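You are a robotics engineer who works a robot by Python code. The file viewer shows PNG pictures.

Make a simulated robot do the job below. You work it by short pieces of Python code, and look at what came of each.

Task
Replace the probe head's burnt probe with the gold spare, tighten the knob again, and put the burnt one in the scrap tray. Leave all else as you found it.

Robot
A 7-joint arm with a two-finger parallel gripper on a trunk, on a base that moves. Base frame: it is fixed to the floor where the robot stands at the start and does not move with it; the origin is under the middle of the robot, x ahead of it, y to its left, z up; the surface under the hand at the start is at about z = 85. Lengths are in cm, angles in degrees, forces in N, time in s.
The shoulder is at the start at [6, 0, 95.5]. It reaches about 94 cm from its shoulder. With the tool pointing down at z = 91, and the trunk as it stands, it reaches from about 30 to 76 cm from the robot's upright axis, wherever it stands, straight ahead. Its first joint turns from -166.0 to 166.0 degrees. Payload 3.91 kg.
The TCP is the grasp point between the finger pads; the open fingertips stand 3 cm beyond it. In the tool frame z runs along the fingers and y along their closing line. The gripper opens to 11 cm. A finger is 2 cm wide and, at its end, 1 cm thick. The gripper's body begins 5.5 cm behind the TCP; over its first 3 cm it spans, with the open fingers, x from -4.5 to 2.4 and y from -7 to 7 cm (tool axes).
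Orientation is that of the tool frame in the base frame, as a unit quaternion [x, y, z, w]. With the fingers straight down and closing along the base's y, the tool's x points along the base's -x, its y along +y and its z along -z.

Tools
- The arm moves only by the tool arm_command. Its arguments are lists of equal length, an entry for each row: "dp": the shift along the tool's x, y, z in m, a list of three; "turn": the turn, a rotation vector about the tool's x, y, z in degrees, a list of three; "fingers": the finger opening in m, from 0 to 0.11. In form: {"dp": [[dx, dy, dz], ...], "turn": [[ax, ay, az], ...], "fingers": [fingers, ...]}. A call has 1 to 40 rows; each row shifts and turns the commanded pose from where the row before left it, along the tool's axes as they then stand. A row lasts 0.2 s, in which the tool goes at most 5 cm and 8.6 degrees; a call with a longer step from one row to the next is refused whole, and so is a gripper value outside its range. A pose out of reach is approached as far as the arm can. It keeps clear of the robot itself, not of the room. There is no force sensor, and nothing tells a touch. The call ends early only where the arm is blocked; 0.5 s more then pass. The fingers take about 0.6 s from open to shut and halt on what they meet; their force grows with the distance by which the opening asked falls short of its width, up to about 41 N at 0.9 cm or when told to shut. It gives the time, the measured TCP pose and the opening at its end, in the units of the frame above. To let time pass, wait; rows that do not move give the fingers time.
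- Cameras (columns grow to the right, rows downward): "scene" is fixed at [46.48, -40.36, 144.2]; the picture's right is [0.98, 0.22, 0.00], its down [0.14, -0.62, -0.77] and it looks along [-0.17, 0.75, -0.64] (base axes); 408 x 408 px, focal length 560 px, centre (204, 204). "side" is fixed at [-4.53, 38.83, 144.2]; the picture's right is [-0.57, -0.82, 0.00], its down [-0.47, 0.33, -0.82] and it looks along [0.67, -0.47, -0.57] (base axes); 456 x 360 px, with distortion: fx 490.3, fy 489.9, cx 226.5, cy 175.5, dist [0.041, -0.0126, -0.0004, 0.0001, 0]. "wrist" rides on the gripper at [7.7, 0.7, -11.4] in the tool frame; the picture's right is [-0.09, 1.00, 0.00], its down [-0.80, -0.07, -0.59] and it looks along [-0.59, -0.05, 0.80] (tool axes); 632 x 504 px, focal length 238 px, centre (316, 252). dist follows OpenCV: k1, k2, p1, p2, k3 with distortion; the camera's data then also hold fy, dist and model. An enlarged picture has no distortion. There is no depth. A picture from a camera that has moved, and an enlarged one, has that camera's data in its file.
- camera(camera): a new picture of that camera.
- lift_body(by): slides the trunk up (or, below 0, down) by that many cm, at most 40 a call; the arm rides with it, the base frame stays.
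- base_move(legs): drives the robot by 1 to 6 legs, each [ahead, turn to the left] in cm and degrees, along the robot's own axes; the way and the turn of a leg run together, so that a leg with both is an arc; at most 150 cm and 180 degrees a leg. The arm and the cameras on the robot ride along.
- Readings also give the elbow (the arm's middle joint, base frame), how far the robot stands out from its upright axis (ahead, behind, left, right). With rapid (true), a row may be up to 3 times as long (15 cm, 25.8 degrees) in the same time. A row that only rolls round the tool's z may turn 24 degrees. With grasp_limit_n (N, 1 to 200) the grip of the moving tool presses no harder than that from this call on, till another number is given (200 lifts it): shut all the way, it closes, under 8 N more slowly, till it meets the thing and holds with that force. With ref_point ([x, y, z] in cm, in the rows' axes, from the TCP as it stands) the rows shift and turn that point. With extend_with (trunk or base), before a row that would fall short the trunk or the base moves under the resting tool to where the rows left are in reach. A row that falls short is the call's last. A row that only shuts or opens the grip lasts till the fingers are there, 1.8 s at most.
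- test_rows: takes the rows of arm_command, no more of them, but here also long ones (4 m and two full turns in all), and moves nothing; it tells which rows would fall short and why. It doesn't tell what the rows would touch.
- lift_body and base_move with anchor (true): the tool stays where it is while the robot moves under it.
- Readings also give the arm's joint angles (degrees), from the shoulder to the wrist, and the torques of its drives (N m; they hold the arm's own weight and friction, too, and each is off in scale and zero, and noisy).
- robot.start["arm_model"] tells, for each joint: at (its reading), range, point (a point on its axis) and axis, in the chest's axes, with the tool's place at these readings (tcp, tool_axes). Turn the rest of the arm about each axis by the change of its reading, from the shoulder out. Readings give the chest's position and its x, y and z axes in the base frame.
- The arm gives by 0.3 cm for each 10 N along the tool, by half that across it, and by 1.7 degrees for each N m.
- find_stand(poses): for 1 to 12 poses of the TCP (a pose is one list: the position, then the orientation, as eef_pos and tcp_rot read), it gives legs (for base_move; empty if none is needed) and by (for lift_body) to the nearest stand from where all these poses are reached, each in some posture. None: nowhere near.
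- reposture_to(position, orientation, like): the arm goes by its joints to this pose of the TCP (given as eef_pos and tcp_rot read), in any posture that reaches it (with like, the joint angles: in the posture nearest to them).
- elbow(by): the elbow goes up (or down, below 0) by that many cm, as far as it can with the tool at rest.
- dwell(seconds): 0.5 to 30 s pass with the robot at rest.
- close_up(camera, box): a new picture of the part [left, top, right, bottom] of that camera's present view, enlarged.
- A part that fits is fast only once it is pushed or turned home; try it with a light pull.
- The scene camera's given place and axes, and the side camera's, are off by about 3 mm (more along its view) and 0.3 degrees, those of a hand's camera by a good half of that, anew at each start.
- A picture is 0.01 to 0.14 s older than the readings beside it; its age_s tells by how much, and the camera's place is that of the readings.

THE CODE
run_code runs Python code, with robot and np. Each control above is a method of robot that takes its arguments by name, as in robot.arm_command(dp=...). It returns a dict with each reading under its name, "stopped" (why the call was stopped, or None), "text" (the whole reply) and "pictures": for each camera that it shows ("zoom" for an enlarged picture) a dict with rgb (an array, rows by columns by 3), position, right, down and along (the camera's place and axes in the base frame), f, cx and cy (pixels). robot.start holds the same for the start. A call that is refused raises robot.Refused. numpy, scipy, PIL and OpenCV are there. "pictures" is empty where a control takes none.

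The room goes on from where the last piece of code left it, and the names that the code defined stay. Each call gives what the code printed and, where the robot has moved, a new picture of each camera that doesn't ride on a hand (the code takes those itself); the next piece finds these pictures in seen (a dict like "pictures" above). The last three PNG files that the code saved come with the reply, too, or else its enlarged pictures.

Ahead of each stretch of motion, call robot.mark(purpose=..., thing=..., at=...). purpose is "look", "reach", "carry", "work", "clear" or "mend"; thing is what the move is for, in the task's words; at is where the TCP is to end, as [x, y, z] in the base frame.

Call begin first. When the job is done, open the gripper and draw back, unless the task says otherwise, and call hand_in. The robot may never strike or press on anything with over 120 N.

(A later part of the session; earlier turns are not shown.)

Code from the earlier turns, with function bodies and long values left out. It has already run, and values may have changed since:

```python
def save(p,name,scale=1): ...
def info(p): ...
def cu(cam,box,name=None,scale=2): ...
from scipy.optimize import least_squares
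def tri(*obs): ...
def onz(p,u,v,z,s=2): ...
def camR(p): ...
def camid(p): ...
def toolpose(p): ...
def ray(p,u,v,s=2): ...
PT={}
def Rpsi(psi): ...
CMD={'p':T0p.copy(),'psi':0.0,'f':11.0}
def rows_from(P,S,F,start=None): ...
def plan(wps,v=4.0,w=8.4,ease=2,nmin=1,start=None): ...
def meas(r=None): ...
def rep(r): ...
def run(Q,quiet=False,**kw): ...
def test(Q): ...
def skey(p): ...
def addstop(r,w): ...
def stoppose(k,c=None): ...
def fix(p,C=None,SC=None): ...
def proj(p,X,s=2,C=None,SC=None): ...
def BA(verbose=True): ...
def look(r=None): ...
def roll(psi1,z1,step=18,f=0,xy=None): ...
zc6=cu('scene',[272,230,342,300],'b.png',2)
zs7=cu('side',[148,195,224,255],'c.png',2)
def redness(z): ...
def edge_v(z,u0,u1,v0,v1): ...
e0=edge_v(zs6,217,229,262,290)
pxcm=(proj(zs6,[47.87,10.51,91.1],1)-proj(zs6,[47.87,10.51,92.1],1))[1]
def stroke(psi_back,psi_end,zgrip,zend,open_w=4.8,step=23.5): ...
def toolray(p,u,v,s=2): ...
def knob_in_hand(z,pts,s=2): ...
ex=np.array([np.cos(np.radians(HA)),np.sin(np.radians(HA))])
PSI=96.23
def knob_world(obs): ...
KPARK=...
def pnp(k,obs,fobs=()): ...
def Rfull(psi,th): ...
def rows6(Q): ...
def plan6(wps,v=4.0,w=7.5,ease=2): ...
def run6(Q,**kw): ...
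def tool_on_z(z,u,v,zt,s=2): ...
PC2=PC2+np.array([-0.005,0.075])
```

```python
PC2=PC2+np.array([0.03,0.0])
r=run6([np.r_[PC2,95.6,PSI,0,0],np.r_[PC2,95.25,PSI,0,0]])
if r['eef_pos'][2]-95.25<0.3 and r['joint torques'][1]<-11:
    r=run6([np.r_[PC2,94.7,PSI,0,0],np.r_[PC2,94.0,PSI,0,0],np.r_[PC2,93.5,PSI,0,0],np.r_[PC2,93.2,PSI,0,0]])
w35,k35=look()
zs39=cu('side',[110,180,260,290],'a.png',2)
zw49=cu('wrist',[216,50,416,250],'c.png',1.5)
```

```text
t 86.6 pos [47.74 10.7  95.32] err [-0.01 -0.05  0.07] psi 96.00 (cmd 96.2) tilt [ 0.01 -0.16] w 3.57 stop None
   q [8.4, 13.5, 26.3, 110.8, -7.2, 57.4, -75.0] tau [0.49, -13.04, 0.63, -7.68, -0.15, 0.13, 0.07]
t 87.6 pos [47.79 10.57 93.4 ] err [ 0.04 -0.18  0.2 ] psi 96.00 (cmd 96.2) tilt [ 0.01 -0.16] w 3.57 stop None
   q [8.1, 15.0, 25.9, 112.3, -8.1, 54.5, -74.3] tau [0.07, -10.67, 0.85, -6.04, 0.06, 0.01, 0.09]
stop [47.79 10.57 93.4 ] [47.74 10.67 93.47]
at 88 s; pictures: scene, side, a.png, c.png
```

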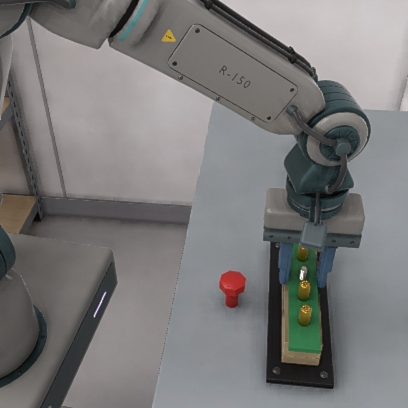

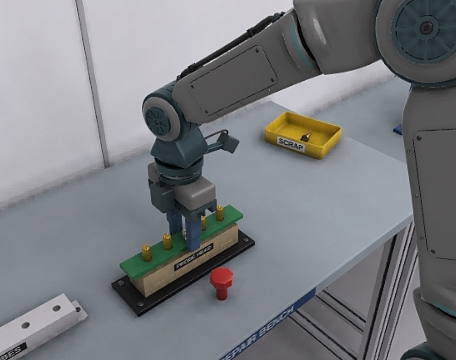

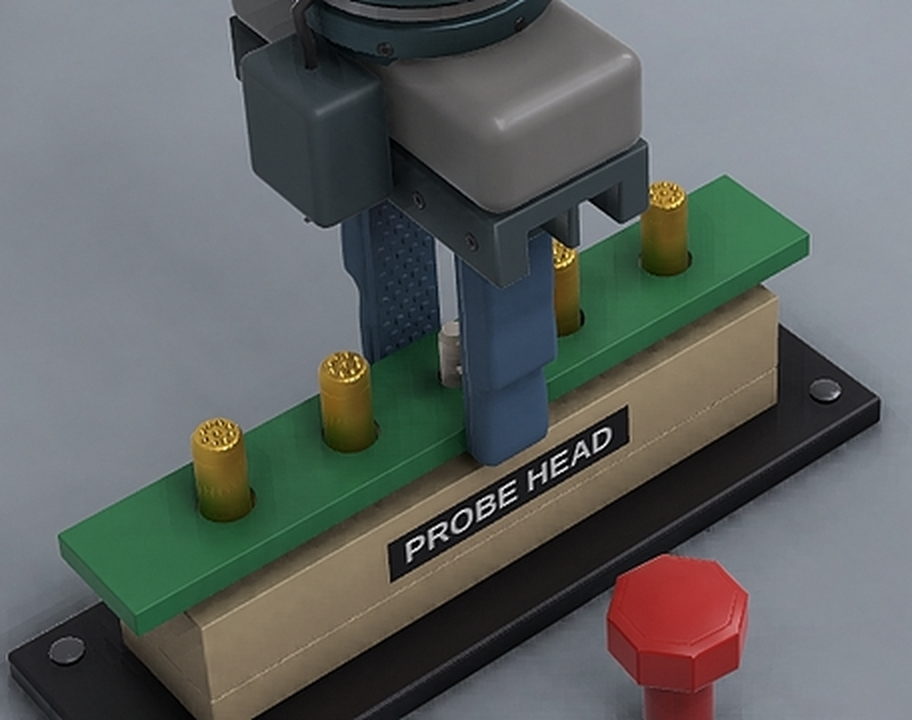

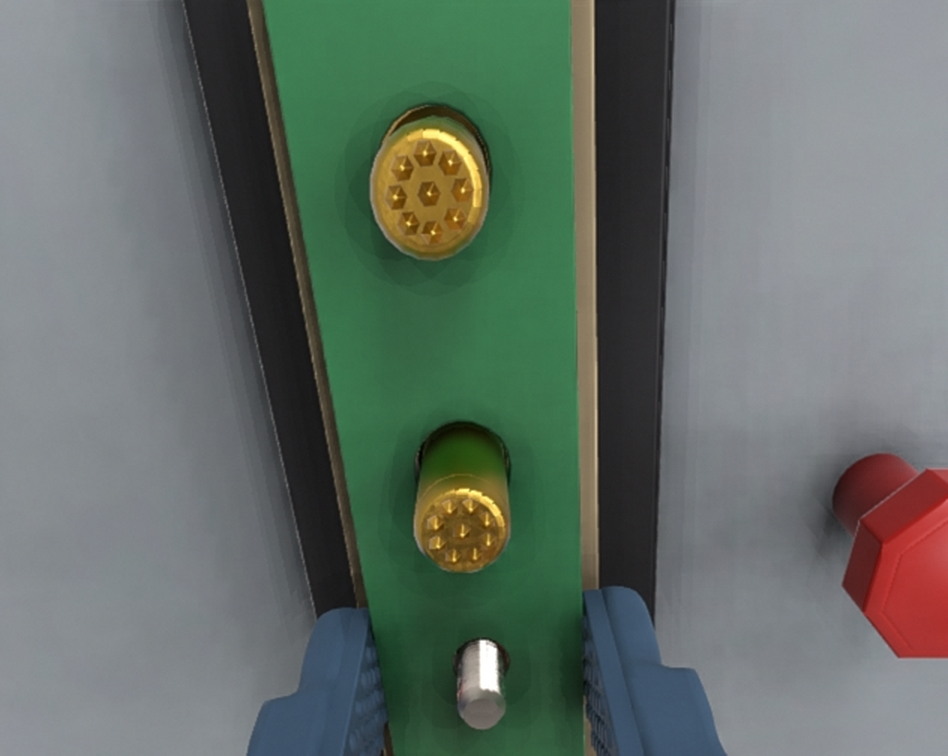

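```python
robot.mark(purpose='clear',thing='green plate of the probe head',at=[47.8,10.6,97.5])
r=run6([np.r_[PC2,93.28,PSI,5.0,0]])
KP2=KPARK[:2]-np.array([0.06,-0.05])
Q=plan6([(np.r_[PC2,96.6],PSI,5.0,0),(np.r_[PC2-3*ex,98.0],108,5.0,0),(np.r_[KP2+0.5*ex,95.5],131,5.0,0),(np.r_[KP2,93.3],135.4,5.0,0)],v=3,w=8.3,ease=1); print(Q)
robot.mark(purpose='reach',thing='knob',at=[38.94,9.5,90.9])
r=run6(Q)
w36,k36=look()
zw50=cu('wrist',[236,150,396,278],'a.png',2)
zs40=cu('side',[110,180,260,290],'b.png',2)
```

```text
t 88.3 pos [47.76 10.69 93.21] err [ 0.01 -0.06 -0.07] psi 96.00 (cmd 96.2) tilt [ 0.01 -0.16] w 4.97 stop None
   q [8.0, 15.1, 25.9, 112.5, -8.2, 54.3, -74.1] tau [0.27, -13.04, 0.86, -7.5, -0.13, 0.22, 0.04]
[[ 47.75  10.75  94.59  96.23   5.     0.  ]
 [ 47.45  10.72  97.1   97.43   5.     0.  ]
 [ 45.6   10.53  97.89 104.69   5.     0.  ]
 [ 43.78  10.29  97.91 111.95   5.     0.  ]
 [ 41.9   10.    97.37 119.21   5.     0.  ]
 [ 40.19   9.72  96.39 126.47   5.     0.  ]
 [ 39.09   9.57  94.6  133.28   5.     0.  ]
 [ 38.88   9.55  93.3  135.4    5.     0.  ]]
t 90.3 pos [38.81  9.77 93.41] err [-0.07  0.22  0.11] psi 135.48 (cmd 135.4) tilt [ 0.17 -0.19] w 4.97 stop None
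   q [12.1, 1.7, 29.0, 127.9, -1.3, 50.5, -117.8] tau [-0.13, -7.36, -0.01, -7.39, -0.26, 0.11, 0.09]
stop [38.81  9.77 93.41] [38.75  9.54 93.53]
at 90 s; pictures: scene, side, a.png, b.png
```

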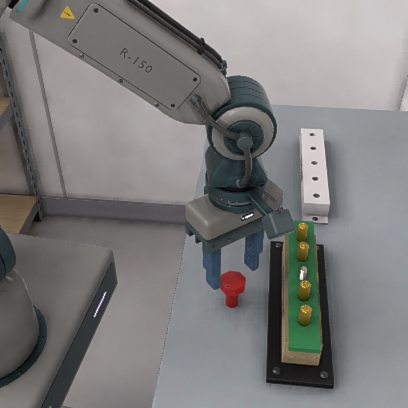

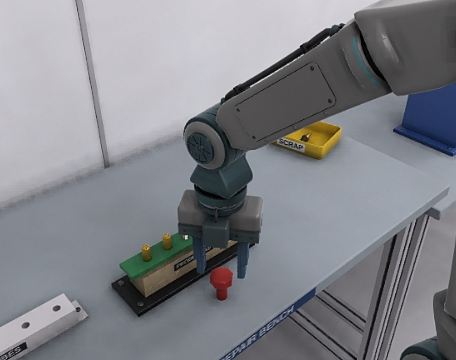

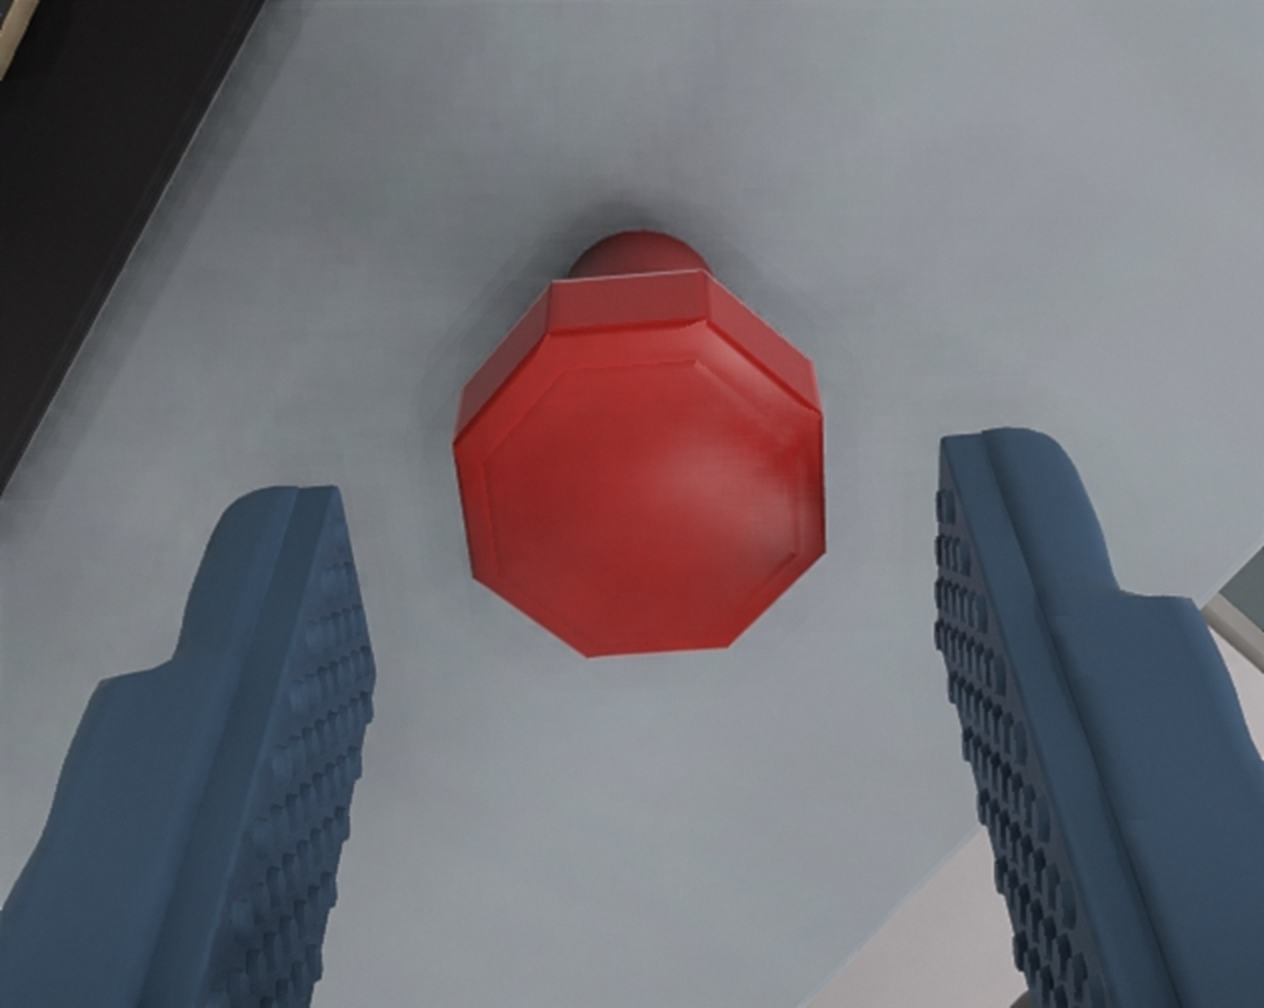

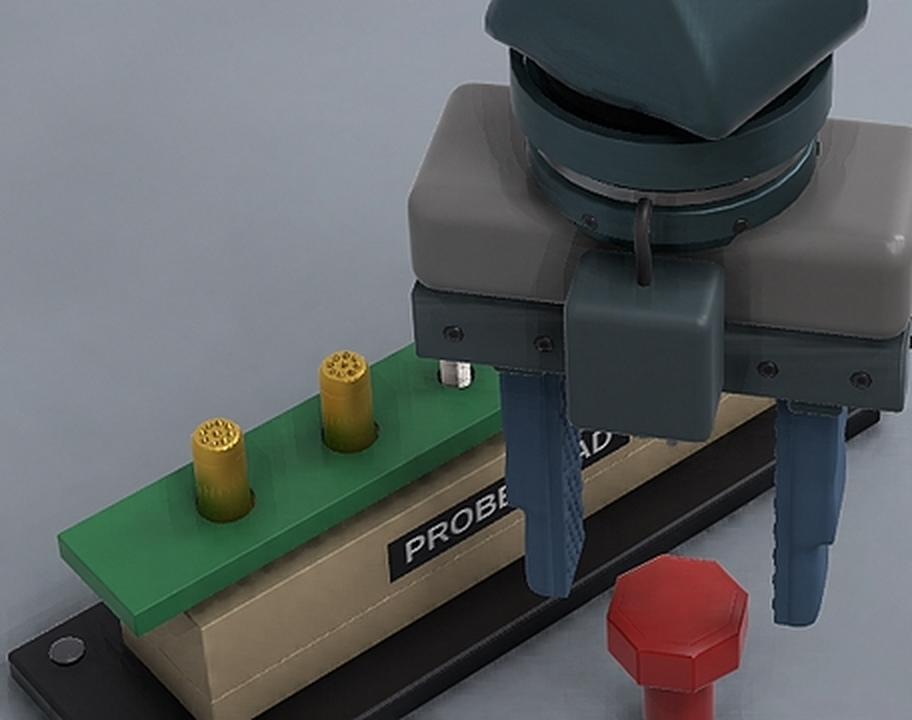

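```python
x,e=knob_in_hand(zw50,[(549,334),(706,319),(822,414),(825,552),(728,647),(588,657),(473,576),(454,443)]); print(x,e)
tp,tR=stoppose(k36); d=tR@np.array([x[0],x[1],x[2]-1.36]); print(d)
KP2=KP2+d[:2]*0.8; zk=CMD['p'][2]+d[2]+0.03; print(KP2,zk)
r=run6([np.r_[KP2,zk+1.6,135.4,4.8,0],np.r_[KP2,zk+0.5,135.4,4.5,0],np.r_[KP2,zk,135.4,4.2,0],np.r_[KP2,zk,135.4,3.8,0],np.r_[KP2,zk,135.4,0,0]])
w37,k37=look()
zw51=cu('wrist',[236,150,396,278],'a.png',2)
```

```text
[ 2.09  0.21 -2.14 22.7 ] 1.2487875676255689
[ 1.34 -1.6   3.51]
[39.96  8.27] 96.83762919962368
Traceback (most recent call last):
  File "code65", line 5, in <module>
    r=run6([np.r_[KP2,zk+1.6,135.4,4.8,0],np.r_[KP2,zk+0.5,135.4,4.5,0],np.r_[KP2,zk,135.4,4.2,0],np.r_[KP2,zk,135.4,3.8,0],np.r_[KP2,zk,135.4,0,0]])
  File "code37", line 21, in run6
    Q=np.array(Q,float); r=robot.arm_command(**rows6(Q),**kw); LAST['r']=r
                           ~~~~~~~~~~~~~~~~~^^^^^^^^^^^^^^^^^
Refused: row 1 steps farther than a row can; nothing moved
at 90 s; pictures: scene, side
```

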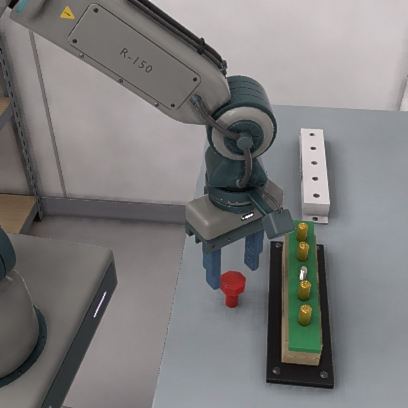

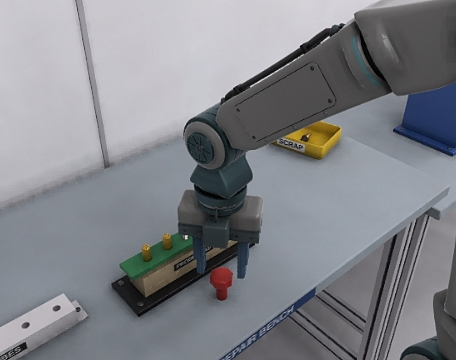

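```python
def knob_in_hand(z,pts,s=2,z0=1.3):
    def f(x):
        r=[]
        for u,v in pts:
            c,d=toolray(z,u,v,s); P=c+d*(x[2]-c[2])/d[2]; a=np.arctan2(P[1]-x[1],P[0]-x[0]); a0=np.radians(x[3])+np.round((a-np.radians(x[3]))/(np.pi/4))*np.pi/4
            r+=list(P[:2]-x[:2]-1.79*np.array([np.cos(a0),np.sin(a0)]))
        return r
    s_=least_squares(f,[0,0,z0,22.5]); return s_.x,np.abs(s_.fun).max()
x,e=knob_in_hand(zw50,[(549,334),(706,319),(822,414),(825,552),(728,647),(588,657),(473,576),(454,443)],z0=3.9); print(x,e)
tp,tR=stoppose(k36); d=tR@np.array([x[0],x[1],x[2]-1.36]); print(d, 'by readings',KPARK[:3]+[0,0,1.36]-tp)
assert e<0.06 and np.abs(d[:2]).max()<0.4 and abs(d[2]+2.55)<0.3
KP2=CMD['p'][:2]+d[:2]*0.8; zk=CMD['p'][2]+d[2]+0.03; print(KP2,zk)
r=run6([np.r_[KP2,zk+1.6,135.4,4.8,0],np.r_[KP2,zk+0.5,135.4,4.5,0],np.r_[KP2,zk,135.4,4.2,0],np.r_[KP2,zk,135.4,3.8,0],np.r_[KP2,zk,135.4,0,0]])
w37,k37=look()
zw51=cu('wrist',[236,150,396,278],'a.png',2)
```

```text
[ 0.13 -0.02  3.99 22.6 ] 0.013736617590249245
[ 0.11 -0.08 -2.63] by readings [ 0.16 -0.15 -2.57]
[38.97  9.49] 90.69669123683659
t 91.9 pos [39.1   9.54 90.8 ] err [0.13 0.05 0.1 ] psi 135.59 (cmd 135.4) tilt [ 0.13 -0.3 ] w 3.39 stop None
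   q [11.6, 4.9, 28.9, 129.7, -3.6, 46.1, -115.8] tau [0.35, -8.8, -0.18, -6.69, -0.11, 0.14, 0.04]
stop [39.1   9.54 90.8 ] [39.01  9.39 90.95]
at 92 s; pictures: scene, side, a.png
```

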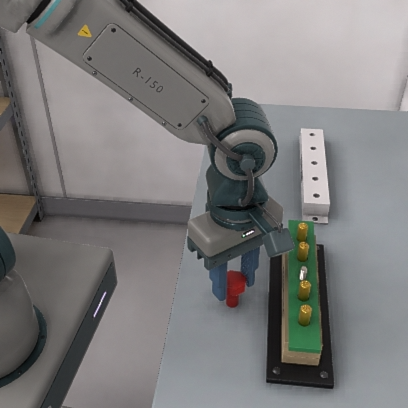

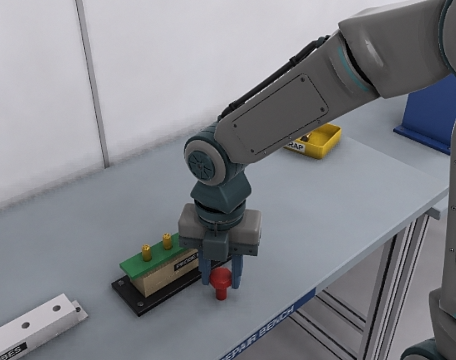

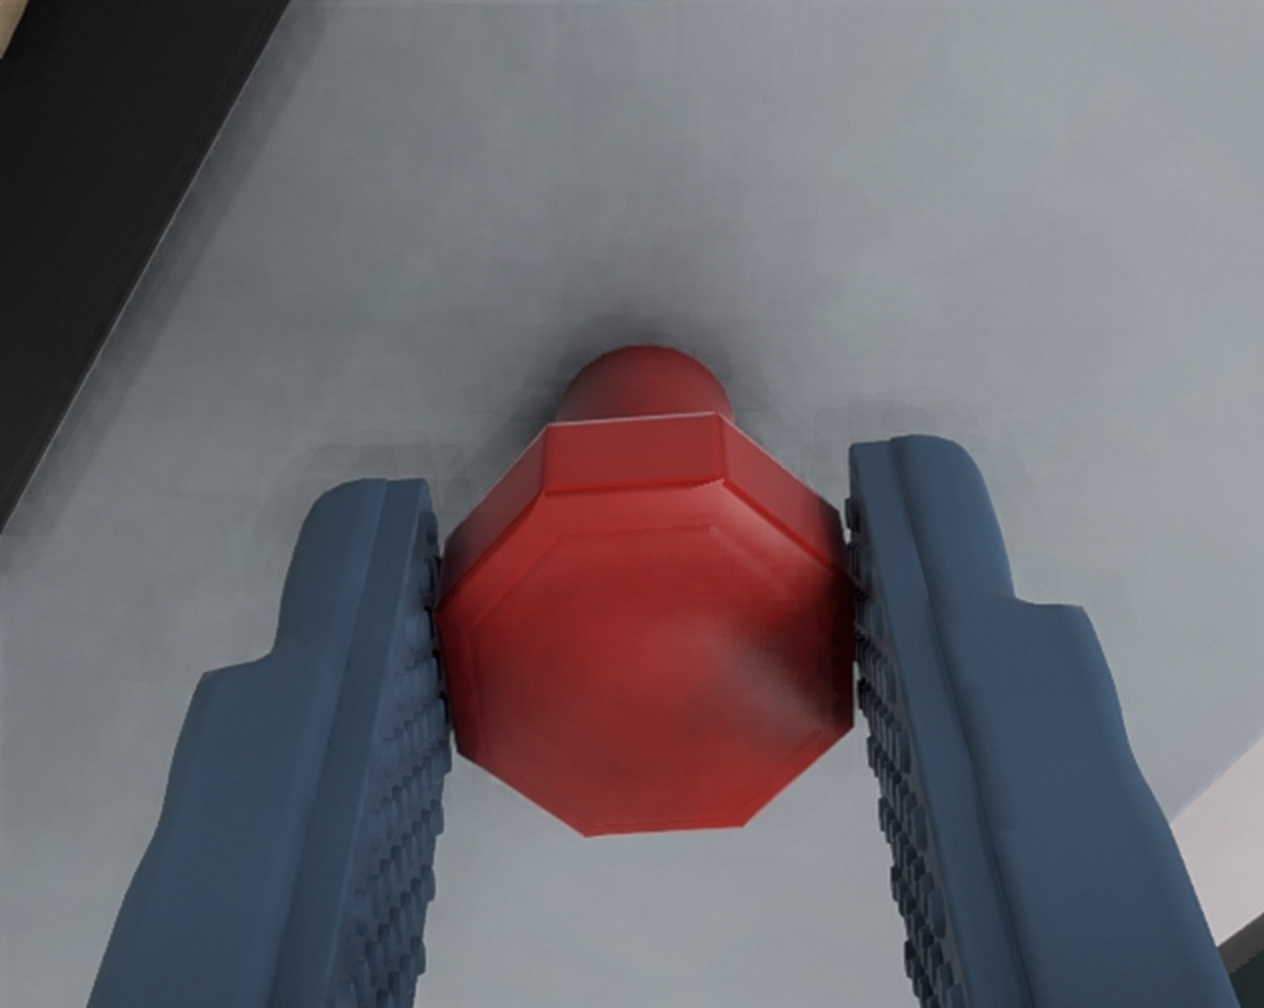

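```python
KH,e=knob_in_hand(zw51,[(544,493),(723,481),(853,727),(744,826),(585,836),(457,752),(438,608)]); print(KH,e)
assert e<0.06 and np.abs(KH[:2]).max()<0.25
PSK=179.0
off=(Rpsi(PSK)@np.array([KH[0],KH[1],0]))[:2]
KC2=PT['S'][:2]-off-np.array([0.07,-0.02]); print(KC2)
robot.mark(purpose='carry',thing='knob',at=[47.82,10.52,97.6])
Q=plan6([(np.r_[KP2,93.2],136,0,0),(np.r_[KP2+3*ex,99.2],155,0,0),(np.r_[KC2-0.8*ex,100.4],176,0,0),(np.r_[KC2,99.7],PSK,0,0)],v=3,w=8.3,ease=1)
Q=np.vstack([Q,[np.r_[KC2,99.0,PSK,0,0]]]); print(Q)
r=run6(Q)
w38,k38=look()
zw52=cu('wrist',[236,140,396,268],'a.png',2)
zs41=cu('side',[148,195,224,255],'b.png',2)
zc27=cu('scene',[272,230,342,300],'c.png',2)
```

```text
[-0.12 -0.    1.44 23.08] 0.0212778538743017
[47.86 10.53]
[[ 38.97   9.49  92.07 135.6    0.     0.  ]
 [ 39.22   9.51  94.79 138.09   0.     0.  ]
 [ 40.26   9.62  97.23 145.05   0.     0.  ]
 [ 41.52   9.76  98.89 152.64   0.     0.  ]
 [ 43.06   9.95  99.67 160.23   0.     0.  ]
 [ 44.93  10.19 100.19 167.81   0.     0.  ]
 [ 46.91  10.43 100.4  175.4    0.     0.  ]
 [ 47.86  10.53  99.7  179.     0.     0.  ]
 [ 47.86  10.53  99.   179.     0.     0.  ]]
t 94.1 pos [47.88 10.5  98.96] err [ 0.02 -0.03 -0.04] psi 179.31 (cmd 179.0) tilt [ 0.23 -0.  ] w 3.39 stop None
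   q [12.0, 11.3, 29.7, 107.2, -6.3, 62.8, -159.1] tau [0.34, -12.46, 0.51, -8.08, -0.07, 0.27, 0.11]
stop [47.88 10.5  98.96] [47.89 10.35 99.  ]
at 94 s; pictures: scene, side, a.png, b.png, c.png
```

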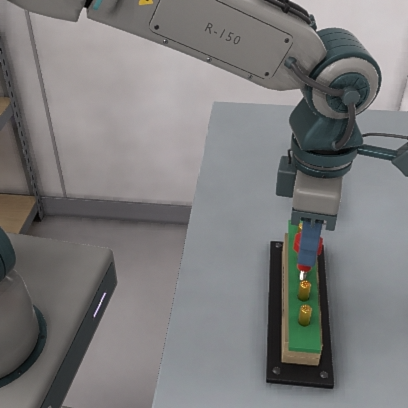

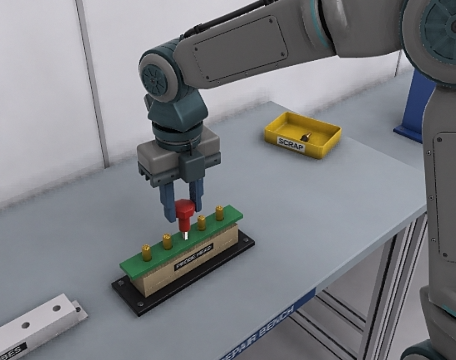

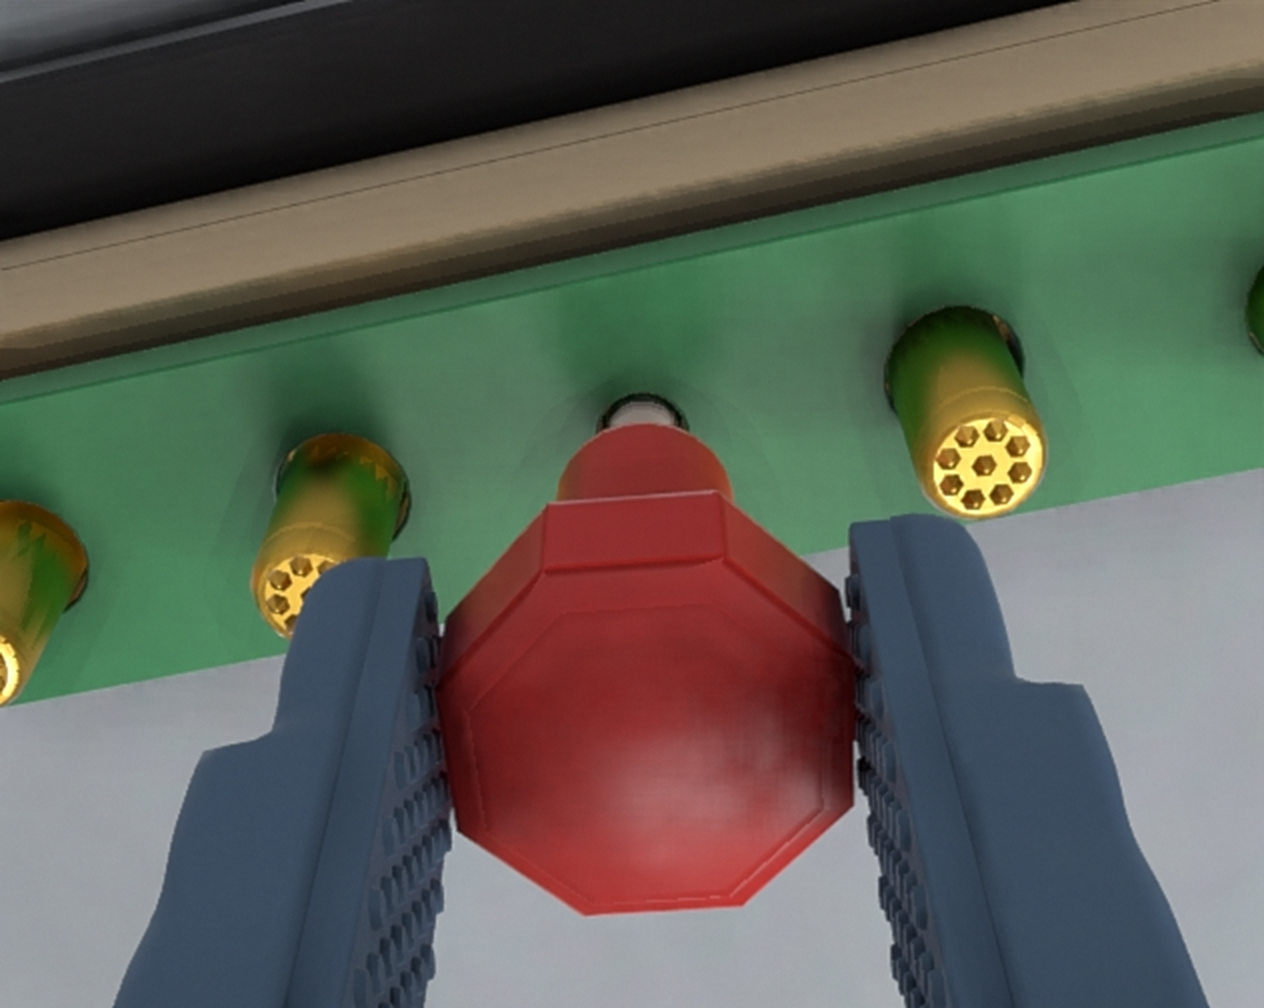

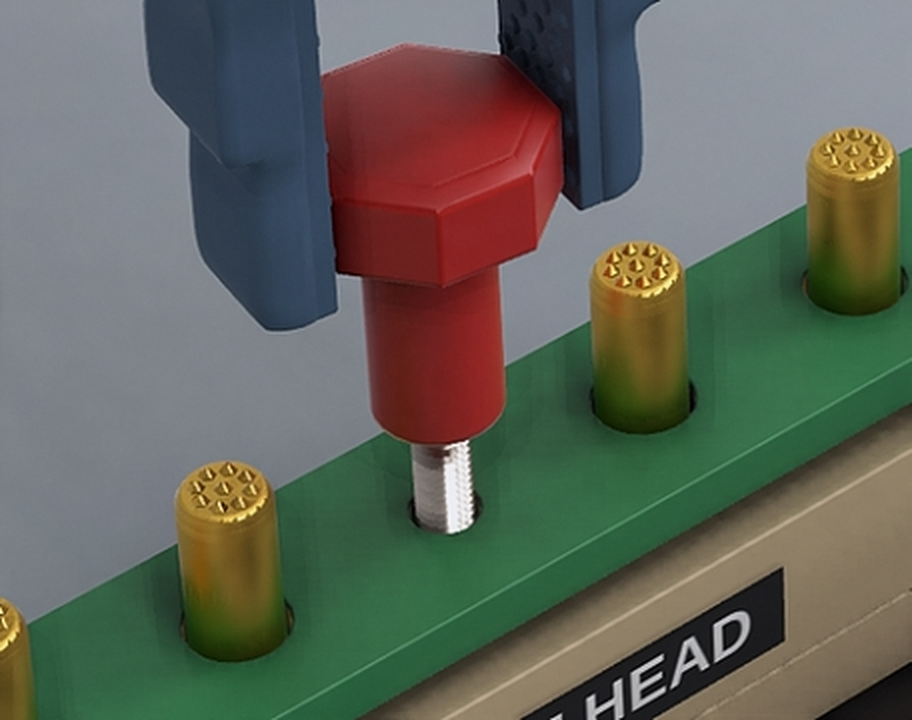

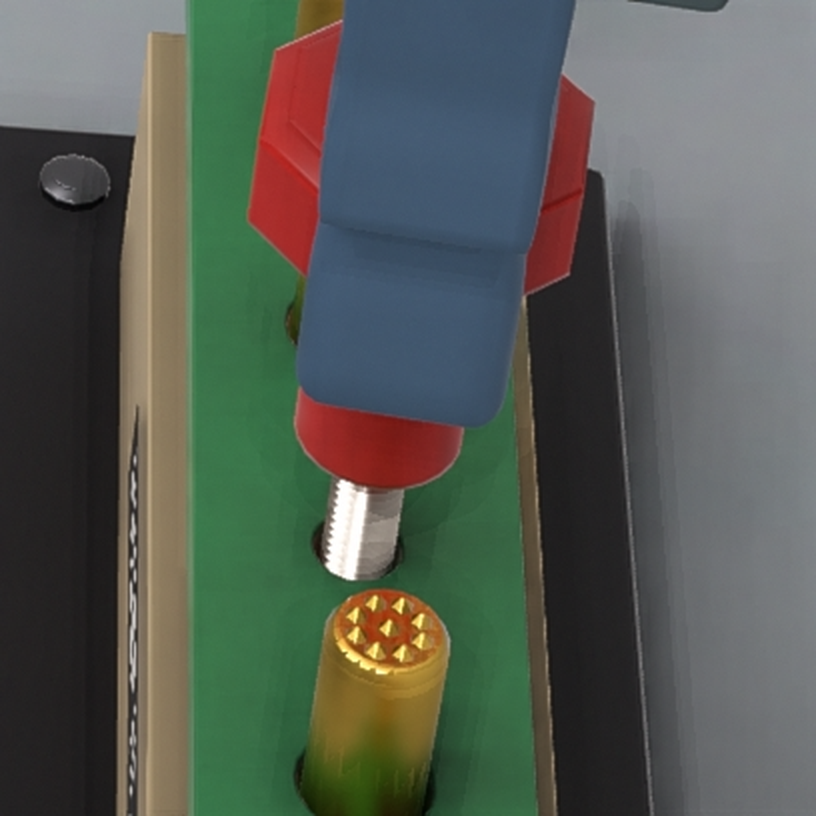

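```python
def circ_ext(z,c,r):
    a=np.linspace(0,2*np.pi,360); P=np.array(c)+r*np.stack([np.cos(a),np.sin(a),0*a],1); uv=proj(z,P); return uv[:,0].min(),uv[:,0].max(),uv[:,1].max()
def fitneck(obs):
    s=least_squares(lambda x:np.concatenate([np.array(circ_ext(z,x[:3],x[3]))-e for z,e in obs]),[47.8,10.5,92,0.9],diff_step=1e-4); return s.x,s.fun
print(fitneck([(zs41,(372,505,444)),(zc27,(295,463,489))]))
print('at start',fitneck([(zs7,(378,512,549)),(zc6,(277,443,600))]),PT['S'])
tp,tR=pnp(k38,[(zw52,'P3',985,466)]); print(tp+tR@np.array([KH[0],KH[1],KH[2]+4.63]))
```

```text
(array([47.84, 10.5 , 93.01,  0.89]), array([-0.81,  1.27,  0.3 ,  1.03, -0.65, -0.24]))
at start (array([47.82, 10.53, 91.22,  0.9 ]), array([-0.94, -0.14, -0.77, -0.11, -0.79,  0.61])) [47.82 10.52 92.71]
true [47.94 10.47 98.94] minus cmd [ 0.08 -0.06 -0.06] psi 179.24 tilt [ 0.14 -0.11] res [-0.12 -0.15]
[47.84 10.46 92.87]
at 94 s; pictures: none, as the robot has not moved
```

```python
KC2=KC2+np.array([-0.02,0.03])
robot.mark(purpose='work',thing='knob',at=[47.85,10.52,97.1])
r=run6([np.r_[KC2,98.7,PSK,0,0],np.r_[KC2,98.45,PSK,0,0],np.r_[KC2,98.2,PSK,0,0]])
zs42=cu('side',[148,195,224,255],'a.png',2); e=edge_v(zs42,217,229,215,290); h=(e0-e)/pxcm; print('height',h)
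if h<1.3:
    r=run6([np.r_[KC2,97.8,PSK,0,0],np.r_[KC2,97.45,PSK,0,0]])
    zs43=cu('side',[148,195,224,255],'b.png',2); e=edge_v(zs43,217,229,215,290); print('height',(e0-e)/pxcm)
```

```text
t 95.0 pos [47.98 10.5  98.06] err [ 0.14 -0.06 -0.14] psi 179.20 (cmd 179.0) tilt [ 0.23 -0.  ] w 3.39 stop None
   q [11.8, 11.8, 29.6, 108.0, -6.7, 61.6, -158.7] tau [0.0, -11.93, 0.45, -7.76, -0.17, 0.1, 0.08]
height 1.1319463441510742
t 95.8 pos [47.85 10.58 97.65] err [0.01 0.02 0.2 ] psi 179.20 (cmd 179.0) tilt [ 0.23 -0.  ] w 3.39 stop None
   q [14.4, 12.7, 32.7, 108.7, -7.9, 60.7, -157.6] tau [1.13, -10.48, -0.09, -7.72, -0.33, 0.01, 0.02]
height 0.5272902110511374
at 96 s; pictures: scene, side, a.png, b.png
```

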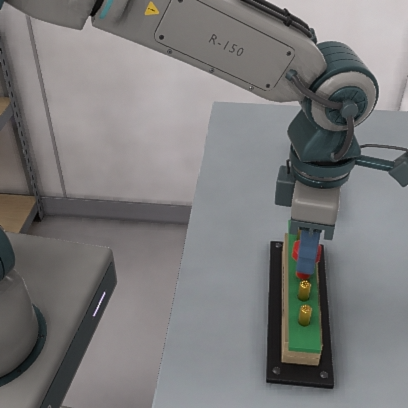

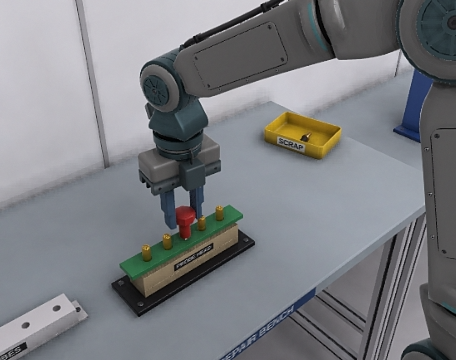

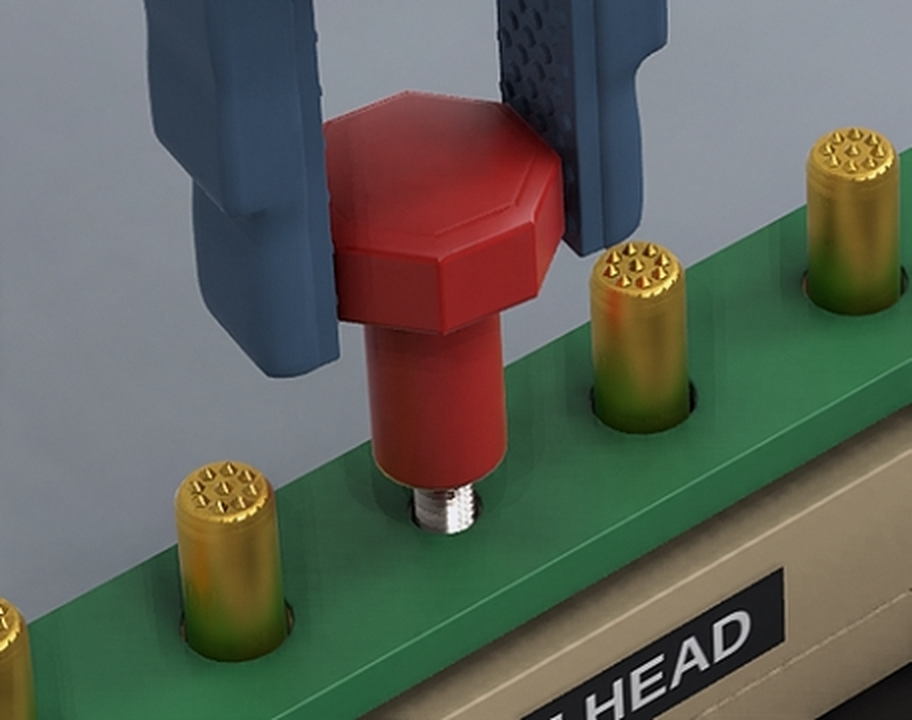

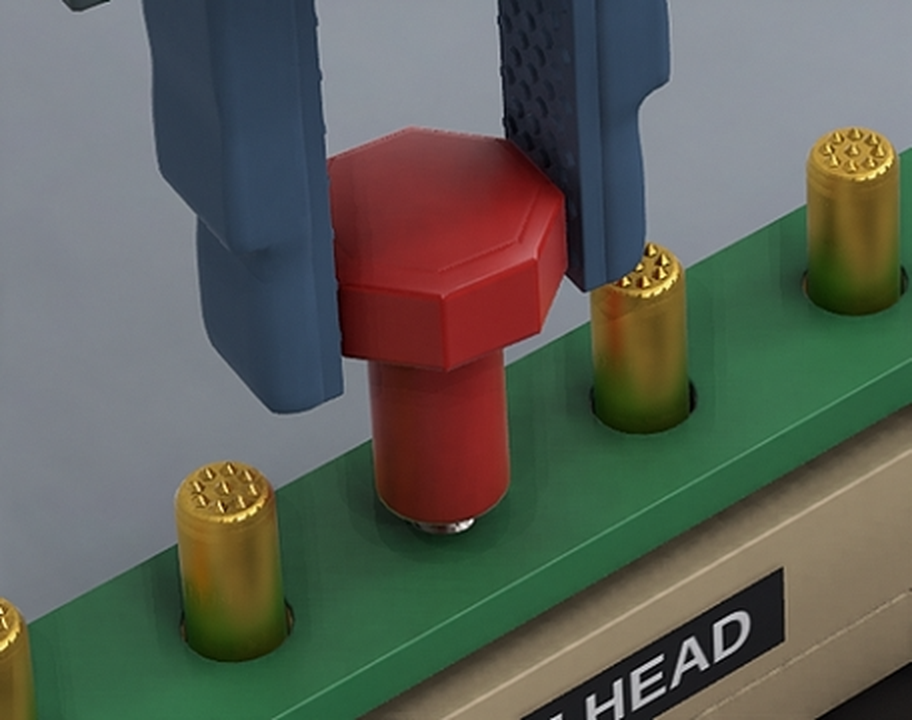

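```python
AX=KC2+(Rpsi(PSK)@np.array([KH[0],KH[1],0]))[:2]; print(AX)
Q=roll(-136,97.30,step=22)
for q in Q: q[:2]=AX-(Rpsi(q[3])@np.array([KH[0],KH[1],0]))[:2]
r=run(Q)
zs44=cu('side',[148,195,224,255],'b.png',2); e=edge_v(zs44,217,229,215,290); print('height',(e0-e)/pxcm)
w39,k39=look(); zw53=cu('wrist',[236,170,396,298],'a.png',1.5)
```

```text
[47.73 10.57]
t 99.4 pos [47.87 10.58 97.51] err [ 0.06 -0.07  0.21] psi -135.95 (cmd -136.0) tilt [0.21 0.09] w 3.39 stop None
   q [-19.5, 11.0, -6.0, 108.9, 1.4, 60.0, 149.0] tau [0.16, -11.37, -0.76, -6.79, 0.01, 0.22, 0.14]
height 0.408395423346651
stop [47.87 10.58 97.51] [47.95 10.49 97.55]
at 99 s; pictures: scene, side, b.png, a.png
```

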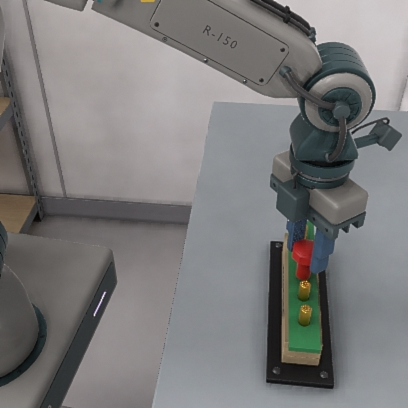

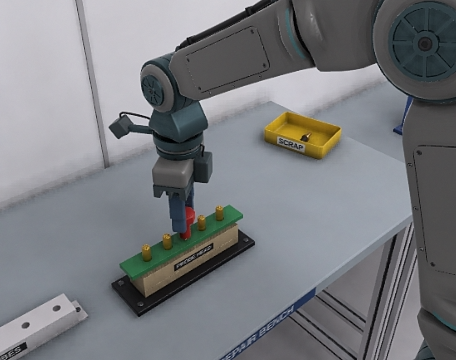

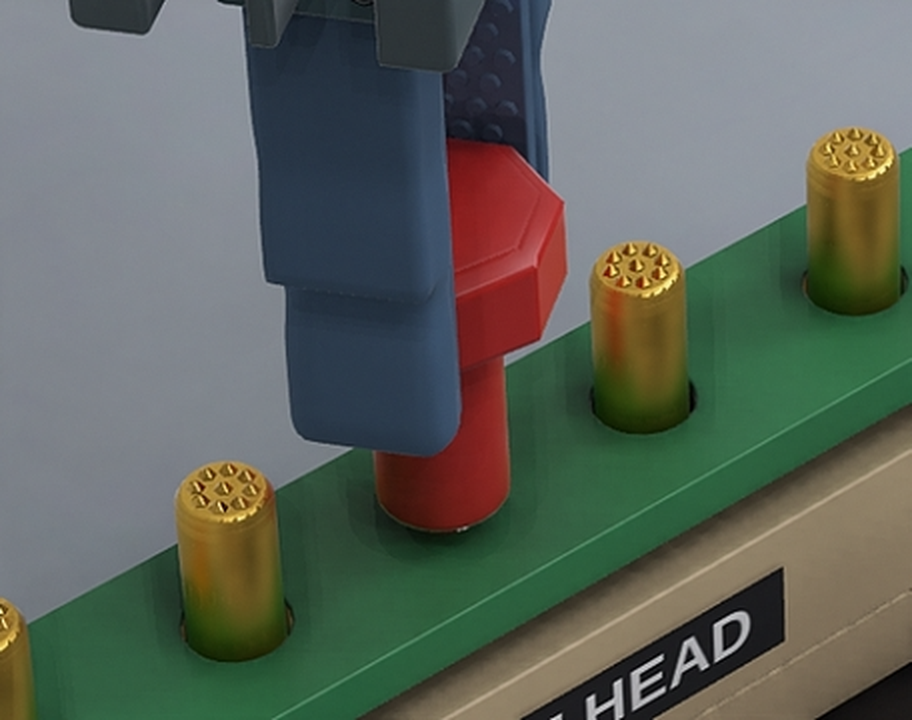

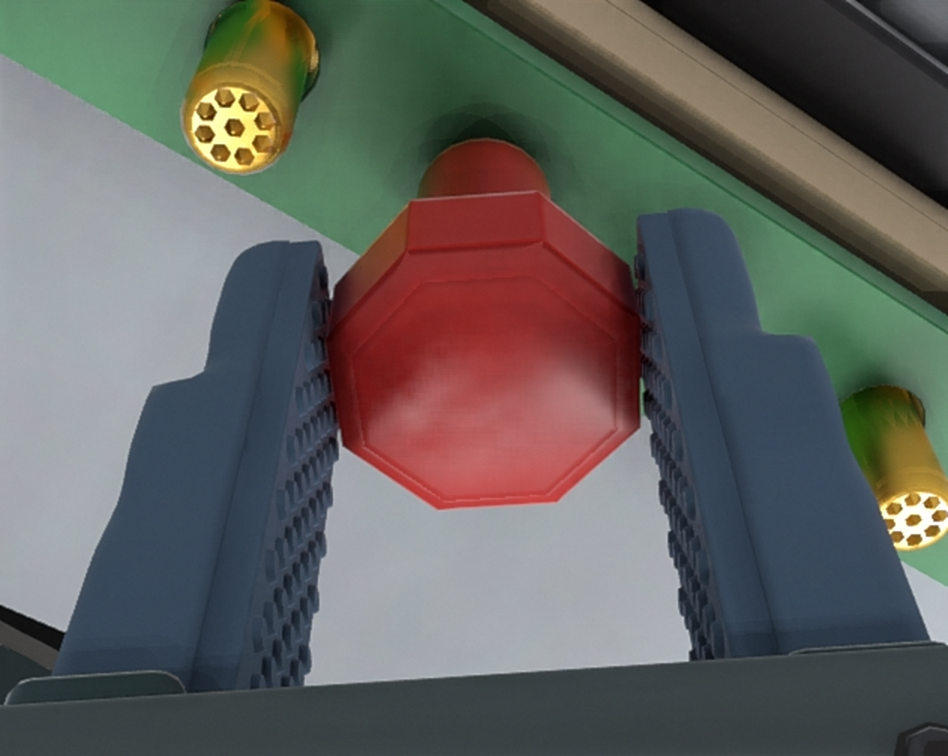

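```python
CMD['th']=0.0
for i,(zg,ze) in enumerate(((97.38,97.22),(97.27,97.11),(97.16,97.0))):
    Q=stroke(179,-136,zg,ze); Q[1:,:2]=AX
    r=run(Q)
    z=cu('side',[148,195,224,255],'b.png',2); e=edge_v(z,217,229,215,290); h=(e0-e)/pxcm; print('height',h)
    if r['stopped'] or abs(r['joint torques'][6])>0.25 or abs(h-(0.408-0.109*(i+1)))>0.04: break
w40,k40=look(); zw54=cu('wrist',[236,170,396,298],'a.png',1.5)
```

```text
t 107.0 pos [47.84 10.44 97.28] err [ 0.11 -0.13  0.06] psi -135.95 (cmd -136.0) tilt [ 0.04 -0.11] w 3.39 stop None
   q [-20.6, 11.1, -7.3, 109.1, 1.4, 60.0, 148.7] tau [-0.55, -11.81, -0.4, -6.85, -0.07, 0.23, 0.12]
height 0.28011728640047934
t 114.7 pos [47.82 10.52 97.06] err [ 0.09 -0.05 -0.05] psi -136.21 (cmd -136.0) tilt [-0.02 -0.26] w 3.39 stop None
   q [-19.7, 11.1, -6.2, 109.2, 1.1, 59.8, 149.2] tau [-0.12, -12.8, -0.88, -8.13, -0.17, 0.17, 0.05]
height 0.17288058460602665
t 122.3 pos [47.79 10.41 97.02] err [ 0.06 -0.16  0.02] psi -136.10 (cmd -136.0) tilt [-0.13 -0.3 ] w 3.39 stop None
   q [-21.0, 11.2, -7.7, 109.4, 1.5, 59.6, 148.7] tau [0.1, -11.5, -0.85, -6.71, -0.16, 0.26, 0.13]
height 0.0656574860196354
stop [47.79 10.41 97.02] [47.79 10.42 97.05]
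at 122 s; pictures: scene, side, b.png, a.png
```

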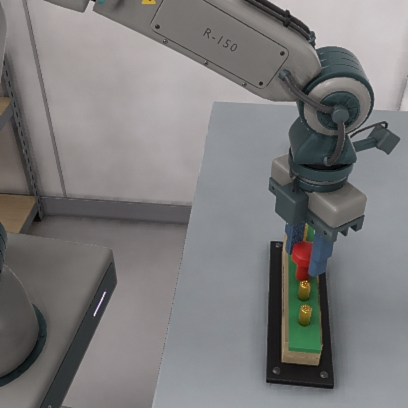

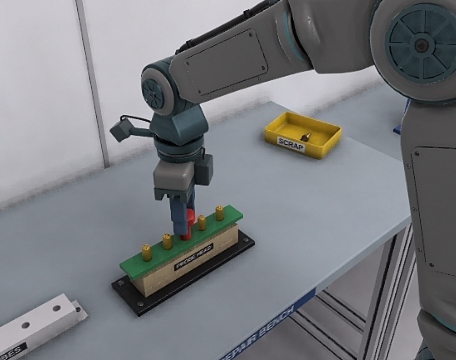

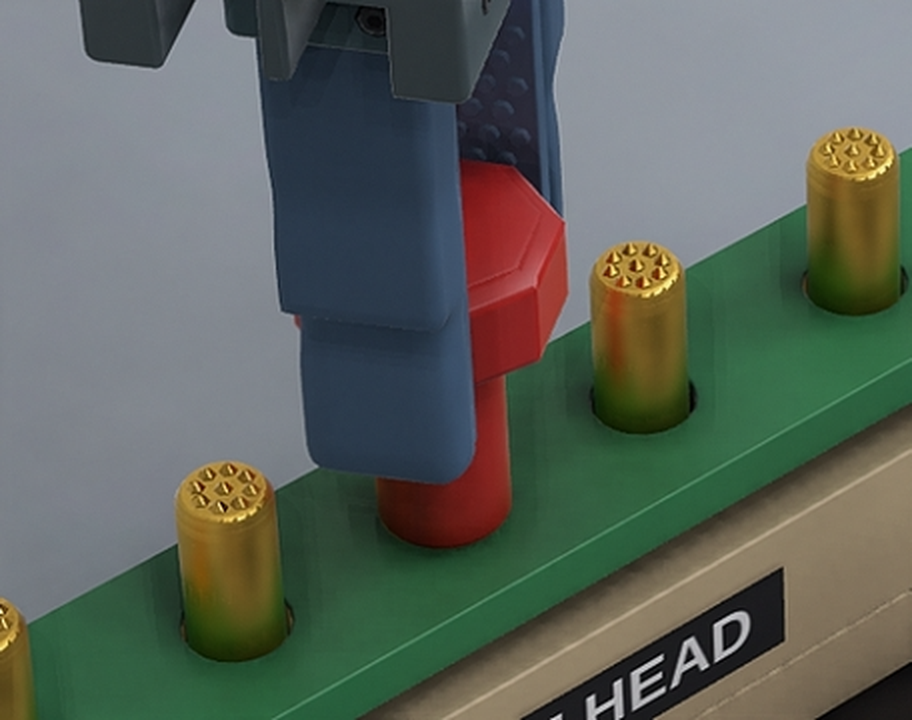

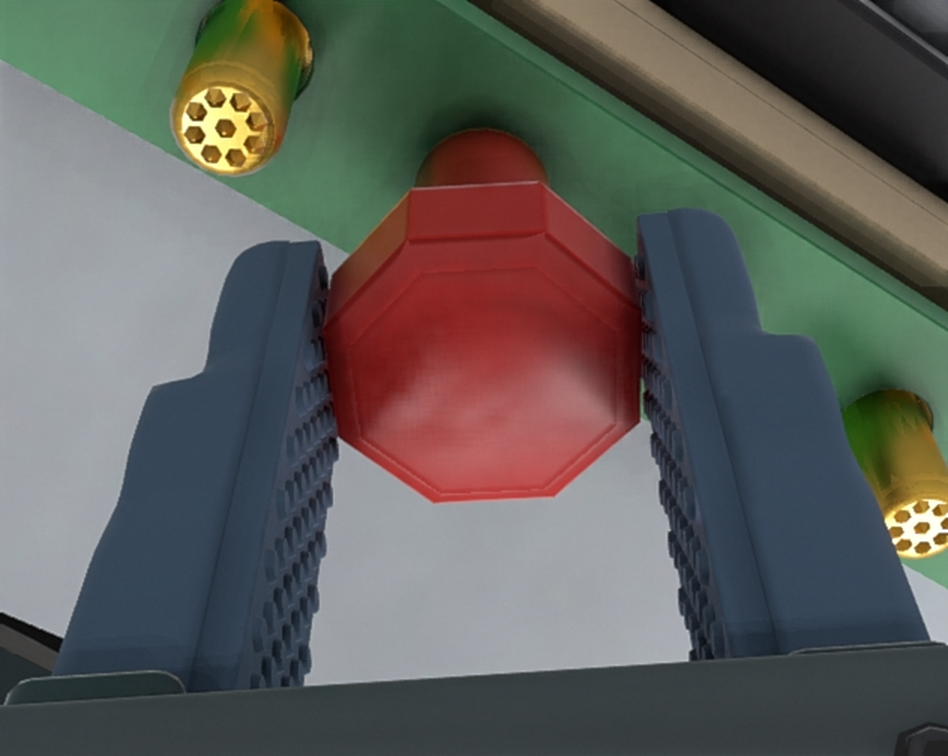

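```python
Q=stroke(134,-16,97.08,96.99); r=run(Q)
def kstate(name=None):
    z=cu('side',[148,195,224,255],name,2); e=edge_v(z,217,229,215,290); return (e0-e)/pxcm
print('height',kstate())
while abs(r['joint torques'][6]-0.07)<0.2 and CMD['psi']>-75 and not r['stopped'] and r['gripper_width']<3.47:
    r=run([np.r_[AX,96.98,CMD['psi']-5,0],np.r_[AX,96.98,CMD['psi']-10,0]]); print('height',kstate())
kstate('b.png')
w41,k41=look(); zw55=cu('wrist',[236,170,396,298],'a.png',1.5)
```

```text
t 128.7 pos [47.76 10.57 97.06] err [0.03 0.   0.07] psi -15.74 (cmd -16.0) tilt [-0.11  0.02] w 3.39 stop None
   q [-7.0, 11.2, 8.1, 109.3, -1.9, 59.7, 31.7] tau [1.69, -15.49, -1.0, -9.62, -0.53, 0.13, 0.02]
height 0.006524257524883315
t 130.0 pos [47.76 10.58 97.06] err [0.03 0.01 0.08] psi -26.24 (cmd -26.0) tilt [-0.14 -0.09] w 3.39 stop None
   q [-8.1, 11.2, 6.9, 109.3, -1.6, 59.8, 41.9] tau [-0.01, -16.98, -0.04, -10.97, -0.13, -0.03, 0.1]
height 0.0033009197906304012
t 130.8 pos [47.77 10.59 97.05] err [0.04 0.02 0.07] psi -35.86 (cmd -36.0) tilt [-0.04 -0.11] w 3.39 stop None
   q [-9.1, 11.2, 5.7, 109.3, -1.3, 59.8, 51.1] tau [0.79, -15.43, -1.32, -10.43, -0.44, -0.02, 0.11]
height 0.0018995690754011986
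t 131.5 pos [47.78 10.6  97.05] err [0.05 0.03 0.07] psi -45.90 (cmd -46.0) tilt [-0.26 -0.02] w 3.39 stop None
   q [-10.1, 11.2, 4.6, 109.3, -1.0, 59.8, 61.1] tau [0.97, -15.36, -1.45, -10.33, -0.52, 0.0, 0.12]
height -0.00021597651071835343
t 132.2 pos [47.79 10.6  97.05] err [0.06 0.03 0.07] psi -55.95 (cmd -56.0) tilt [-0.2   0.11] w 3.39 stop None
   q [-11.1, 11.2, 3.4, 109.3, -0.7, 59.8, 70.7] tau [0.83, -15.45, -1.43, -10.25, -0.35, -0.02, 0.17]
height -0.0017691577255035873
t 132.9 pos [47.8  10.61 97.05] err [0.07 0.04 0.07] psi -65.76 (cmd -66.0) tilt [-0.16 -0.03] w 3.39 stop None
   q [-12.1, 11.1, 2.3, 109.3, -0.4, 59.7, 80.2] tau [1.26, -16.32, -1.9, -11.03, -0.51, -0.06, 0.26]
height -0.0003004883479259298
t 133.7 pos [47.81 10.61 97.04] err [0.08 0.04 0.06] psi -75.46 (cmd -76.0) tilt [-0.09  0.07] w 3.39 stop None
   q [-13.1, 11.1, 1.2, 109.3, -0.1, 59.7, 89.8] tau [0.99, -16.34, -1.78, -11.19, -0.47, -0.04, 0.35]
height -0.00470606259783757
stop [47.81 10.61 97.04] [47.9  10.62 96.93]
at 134 s; pictures: scene, side, b.png, a.png
```

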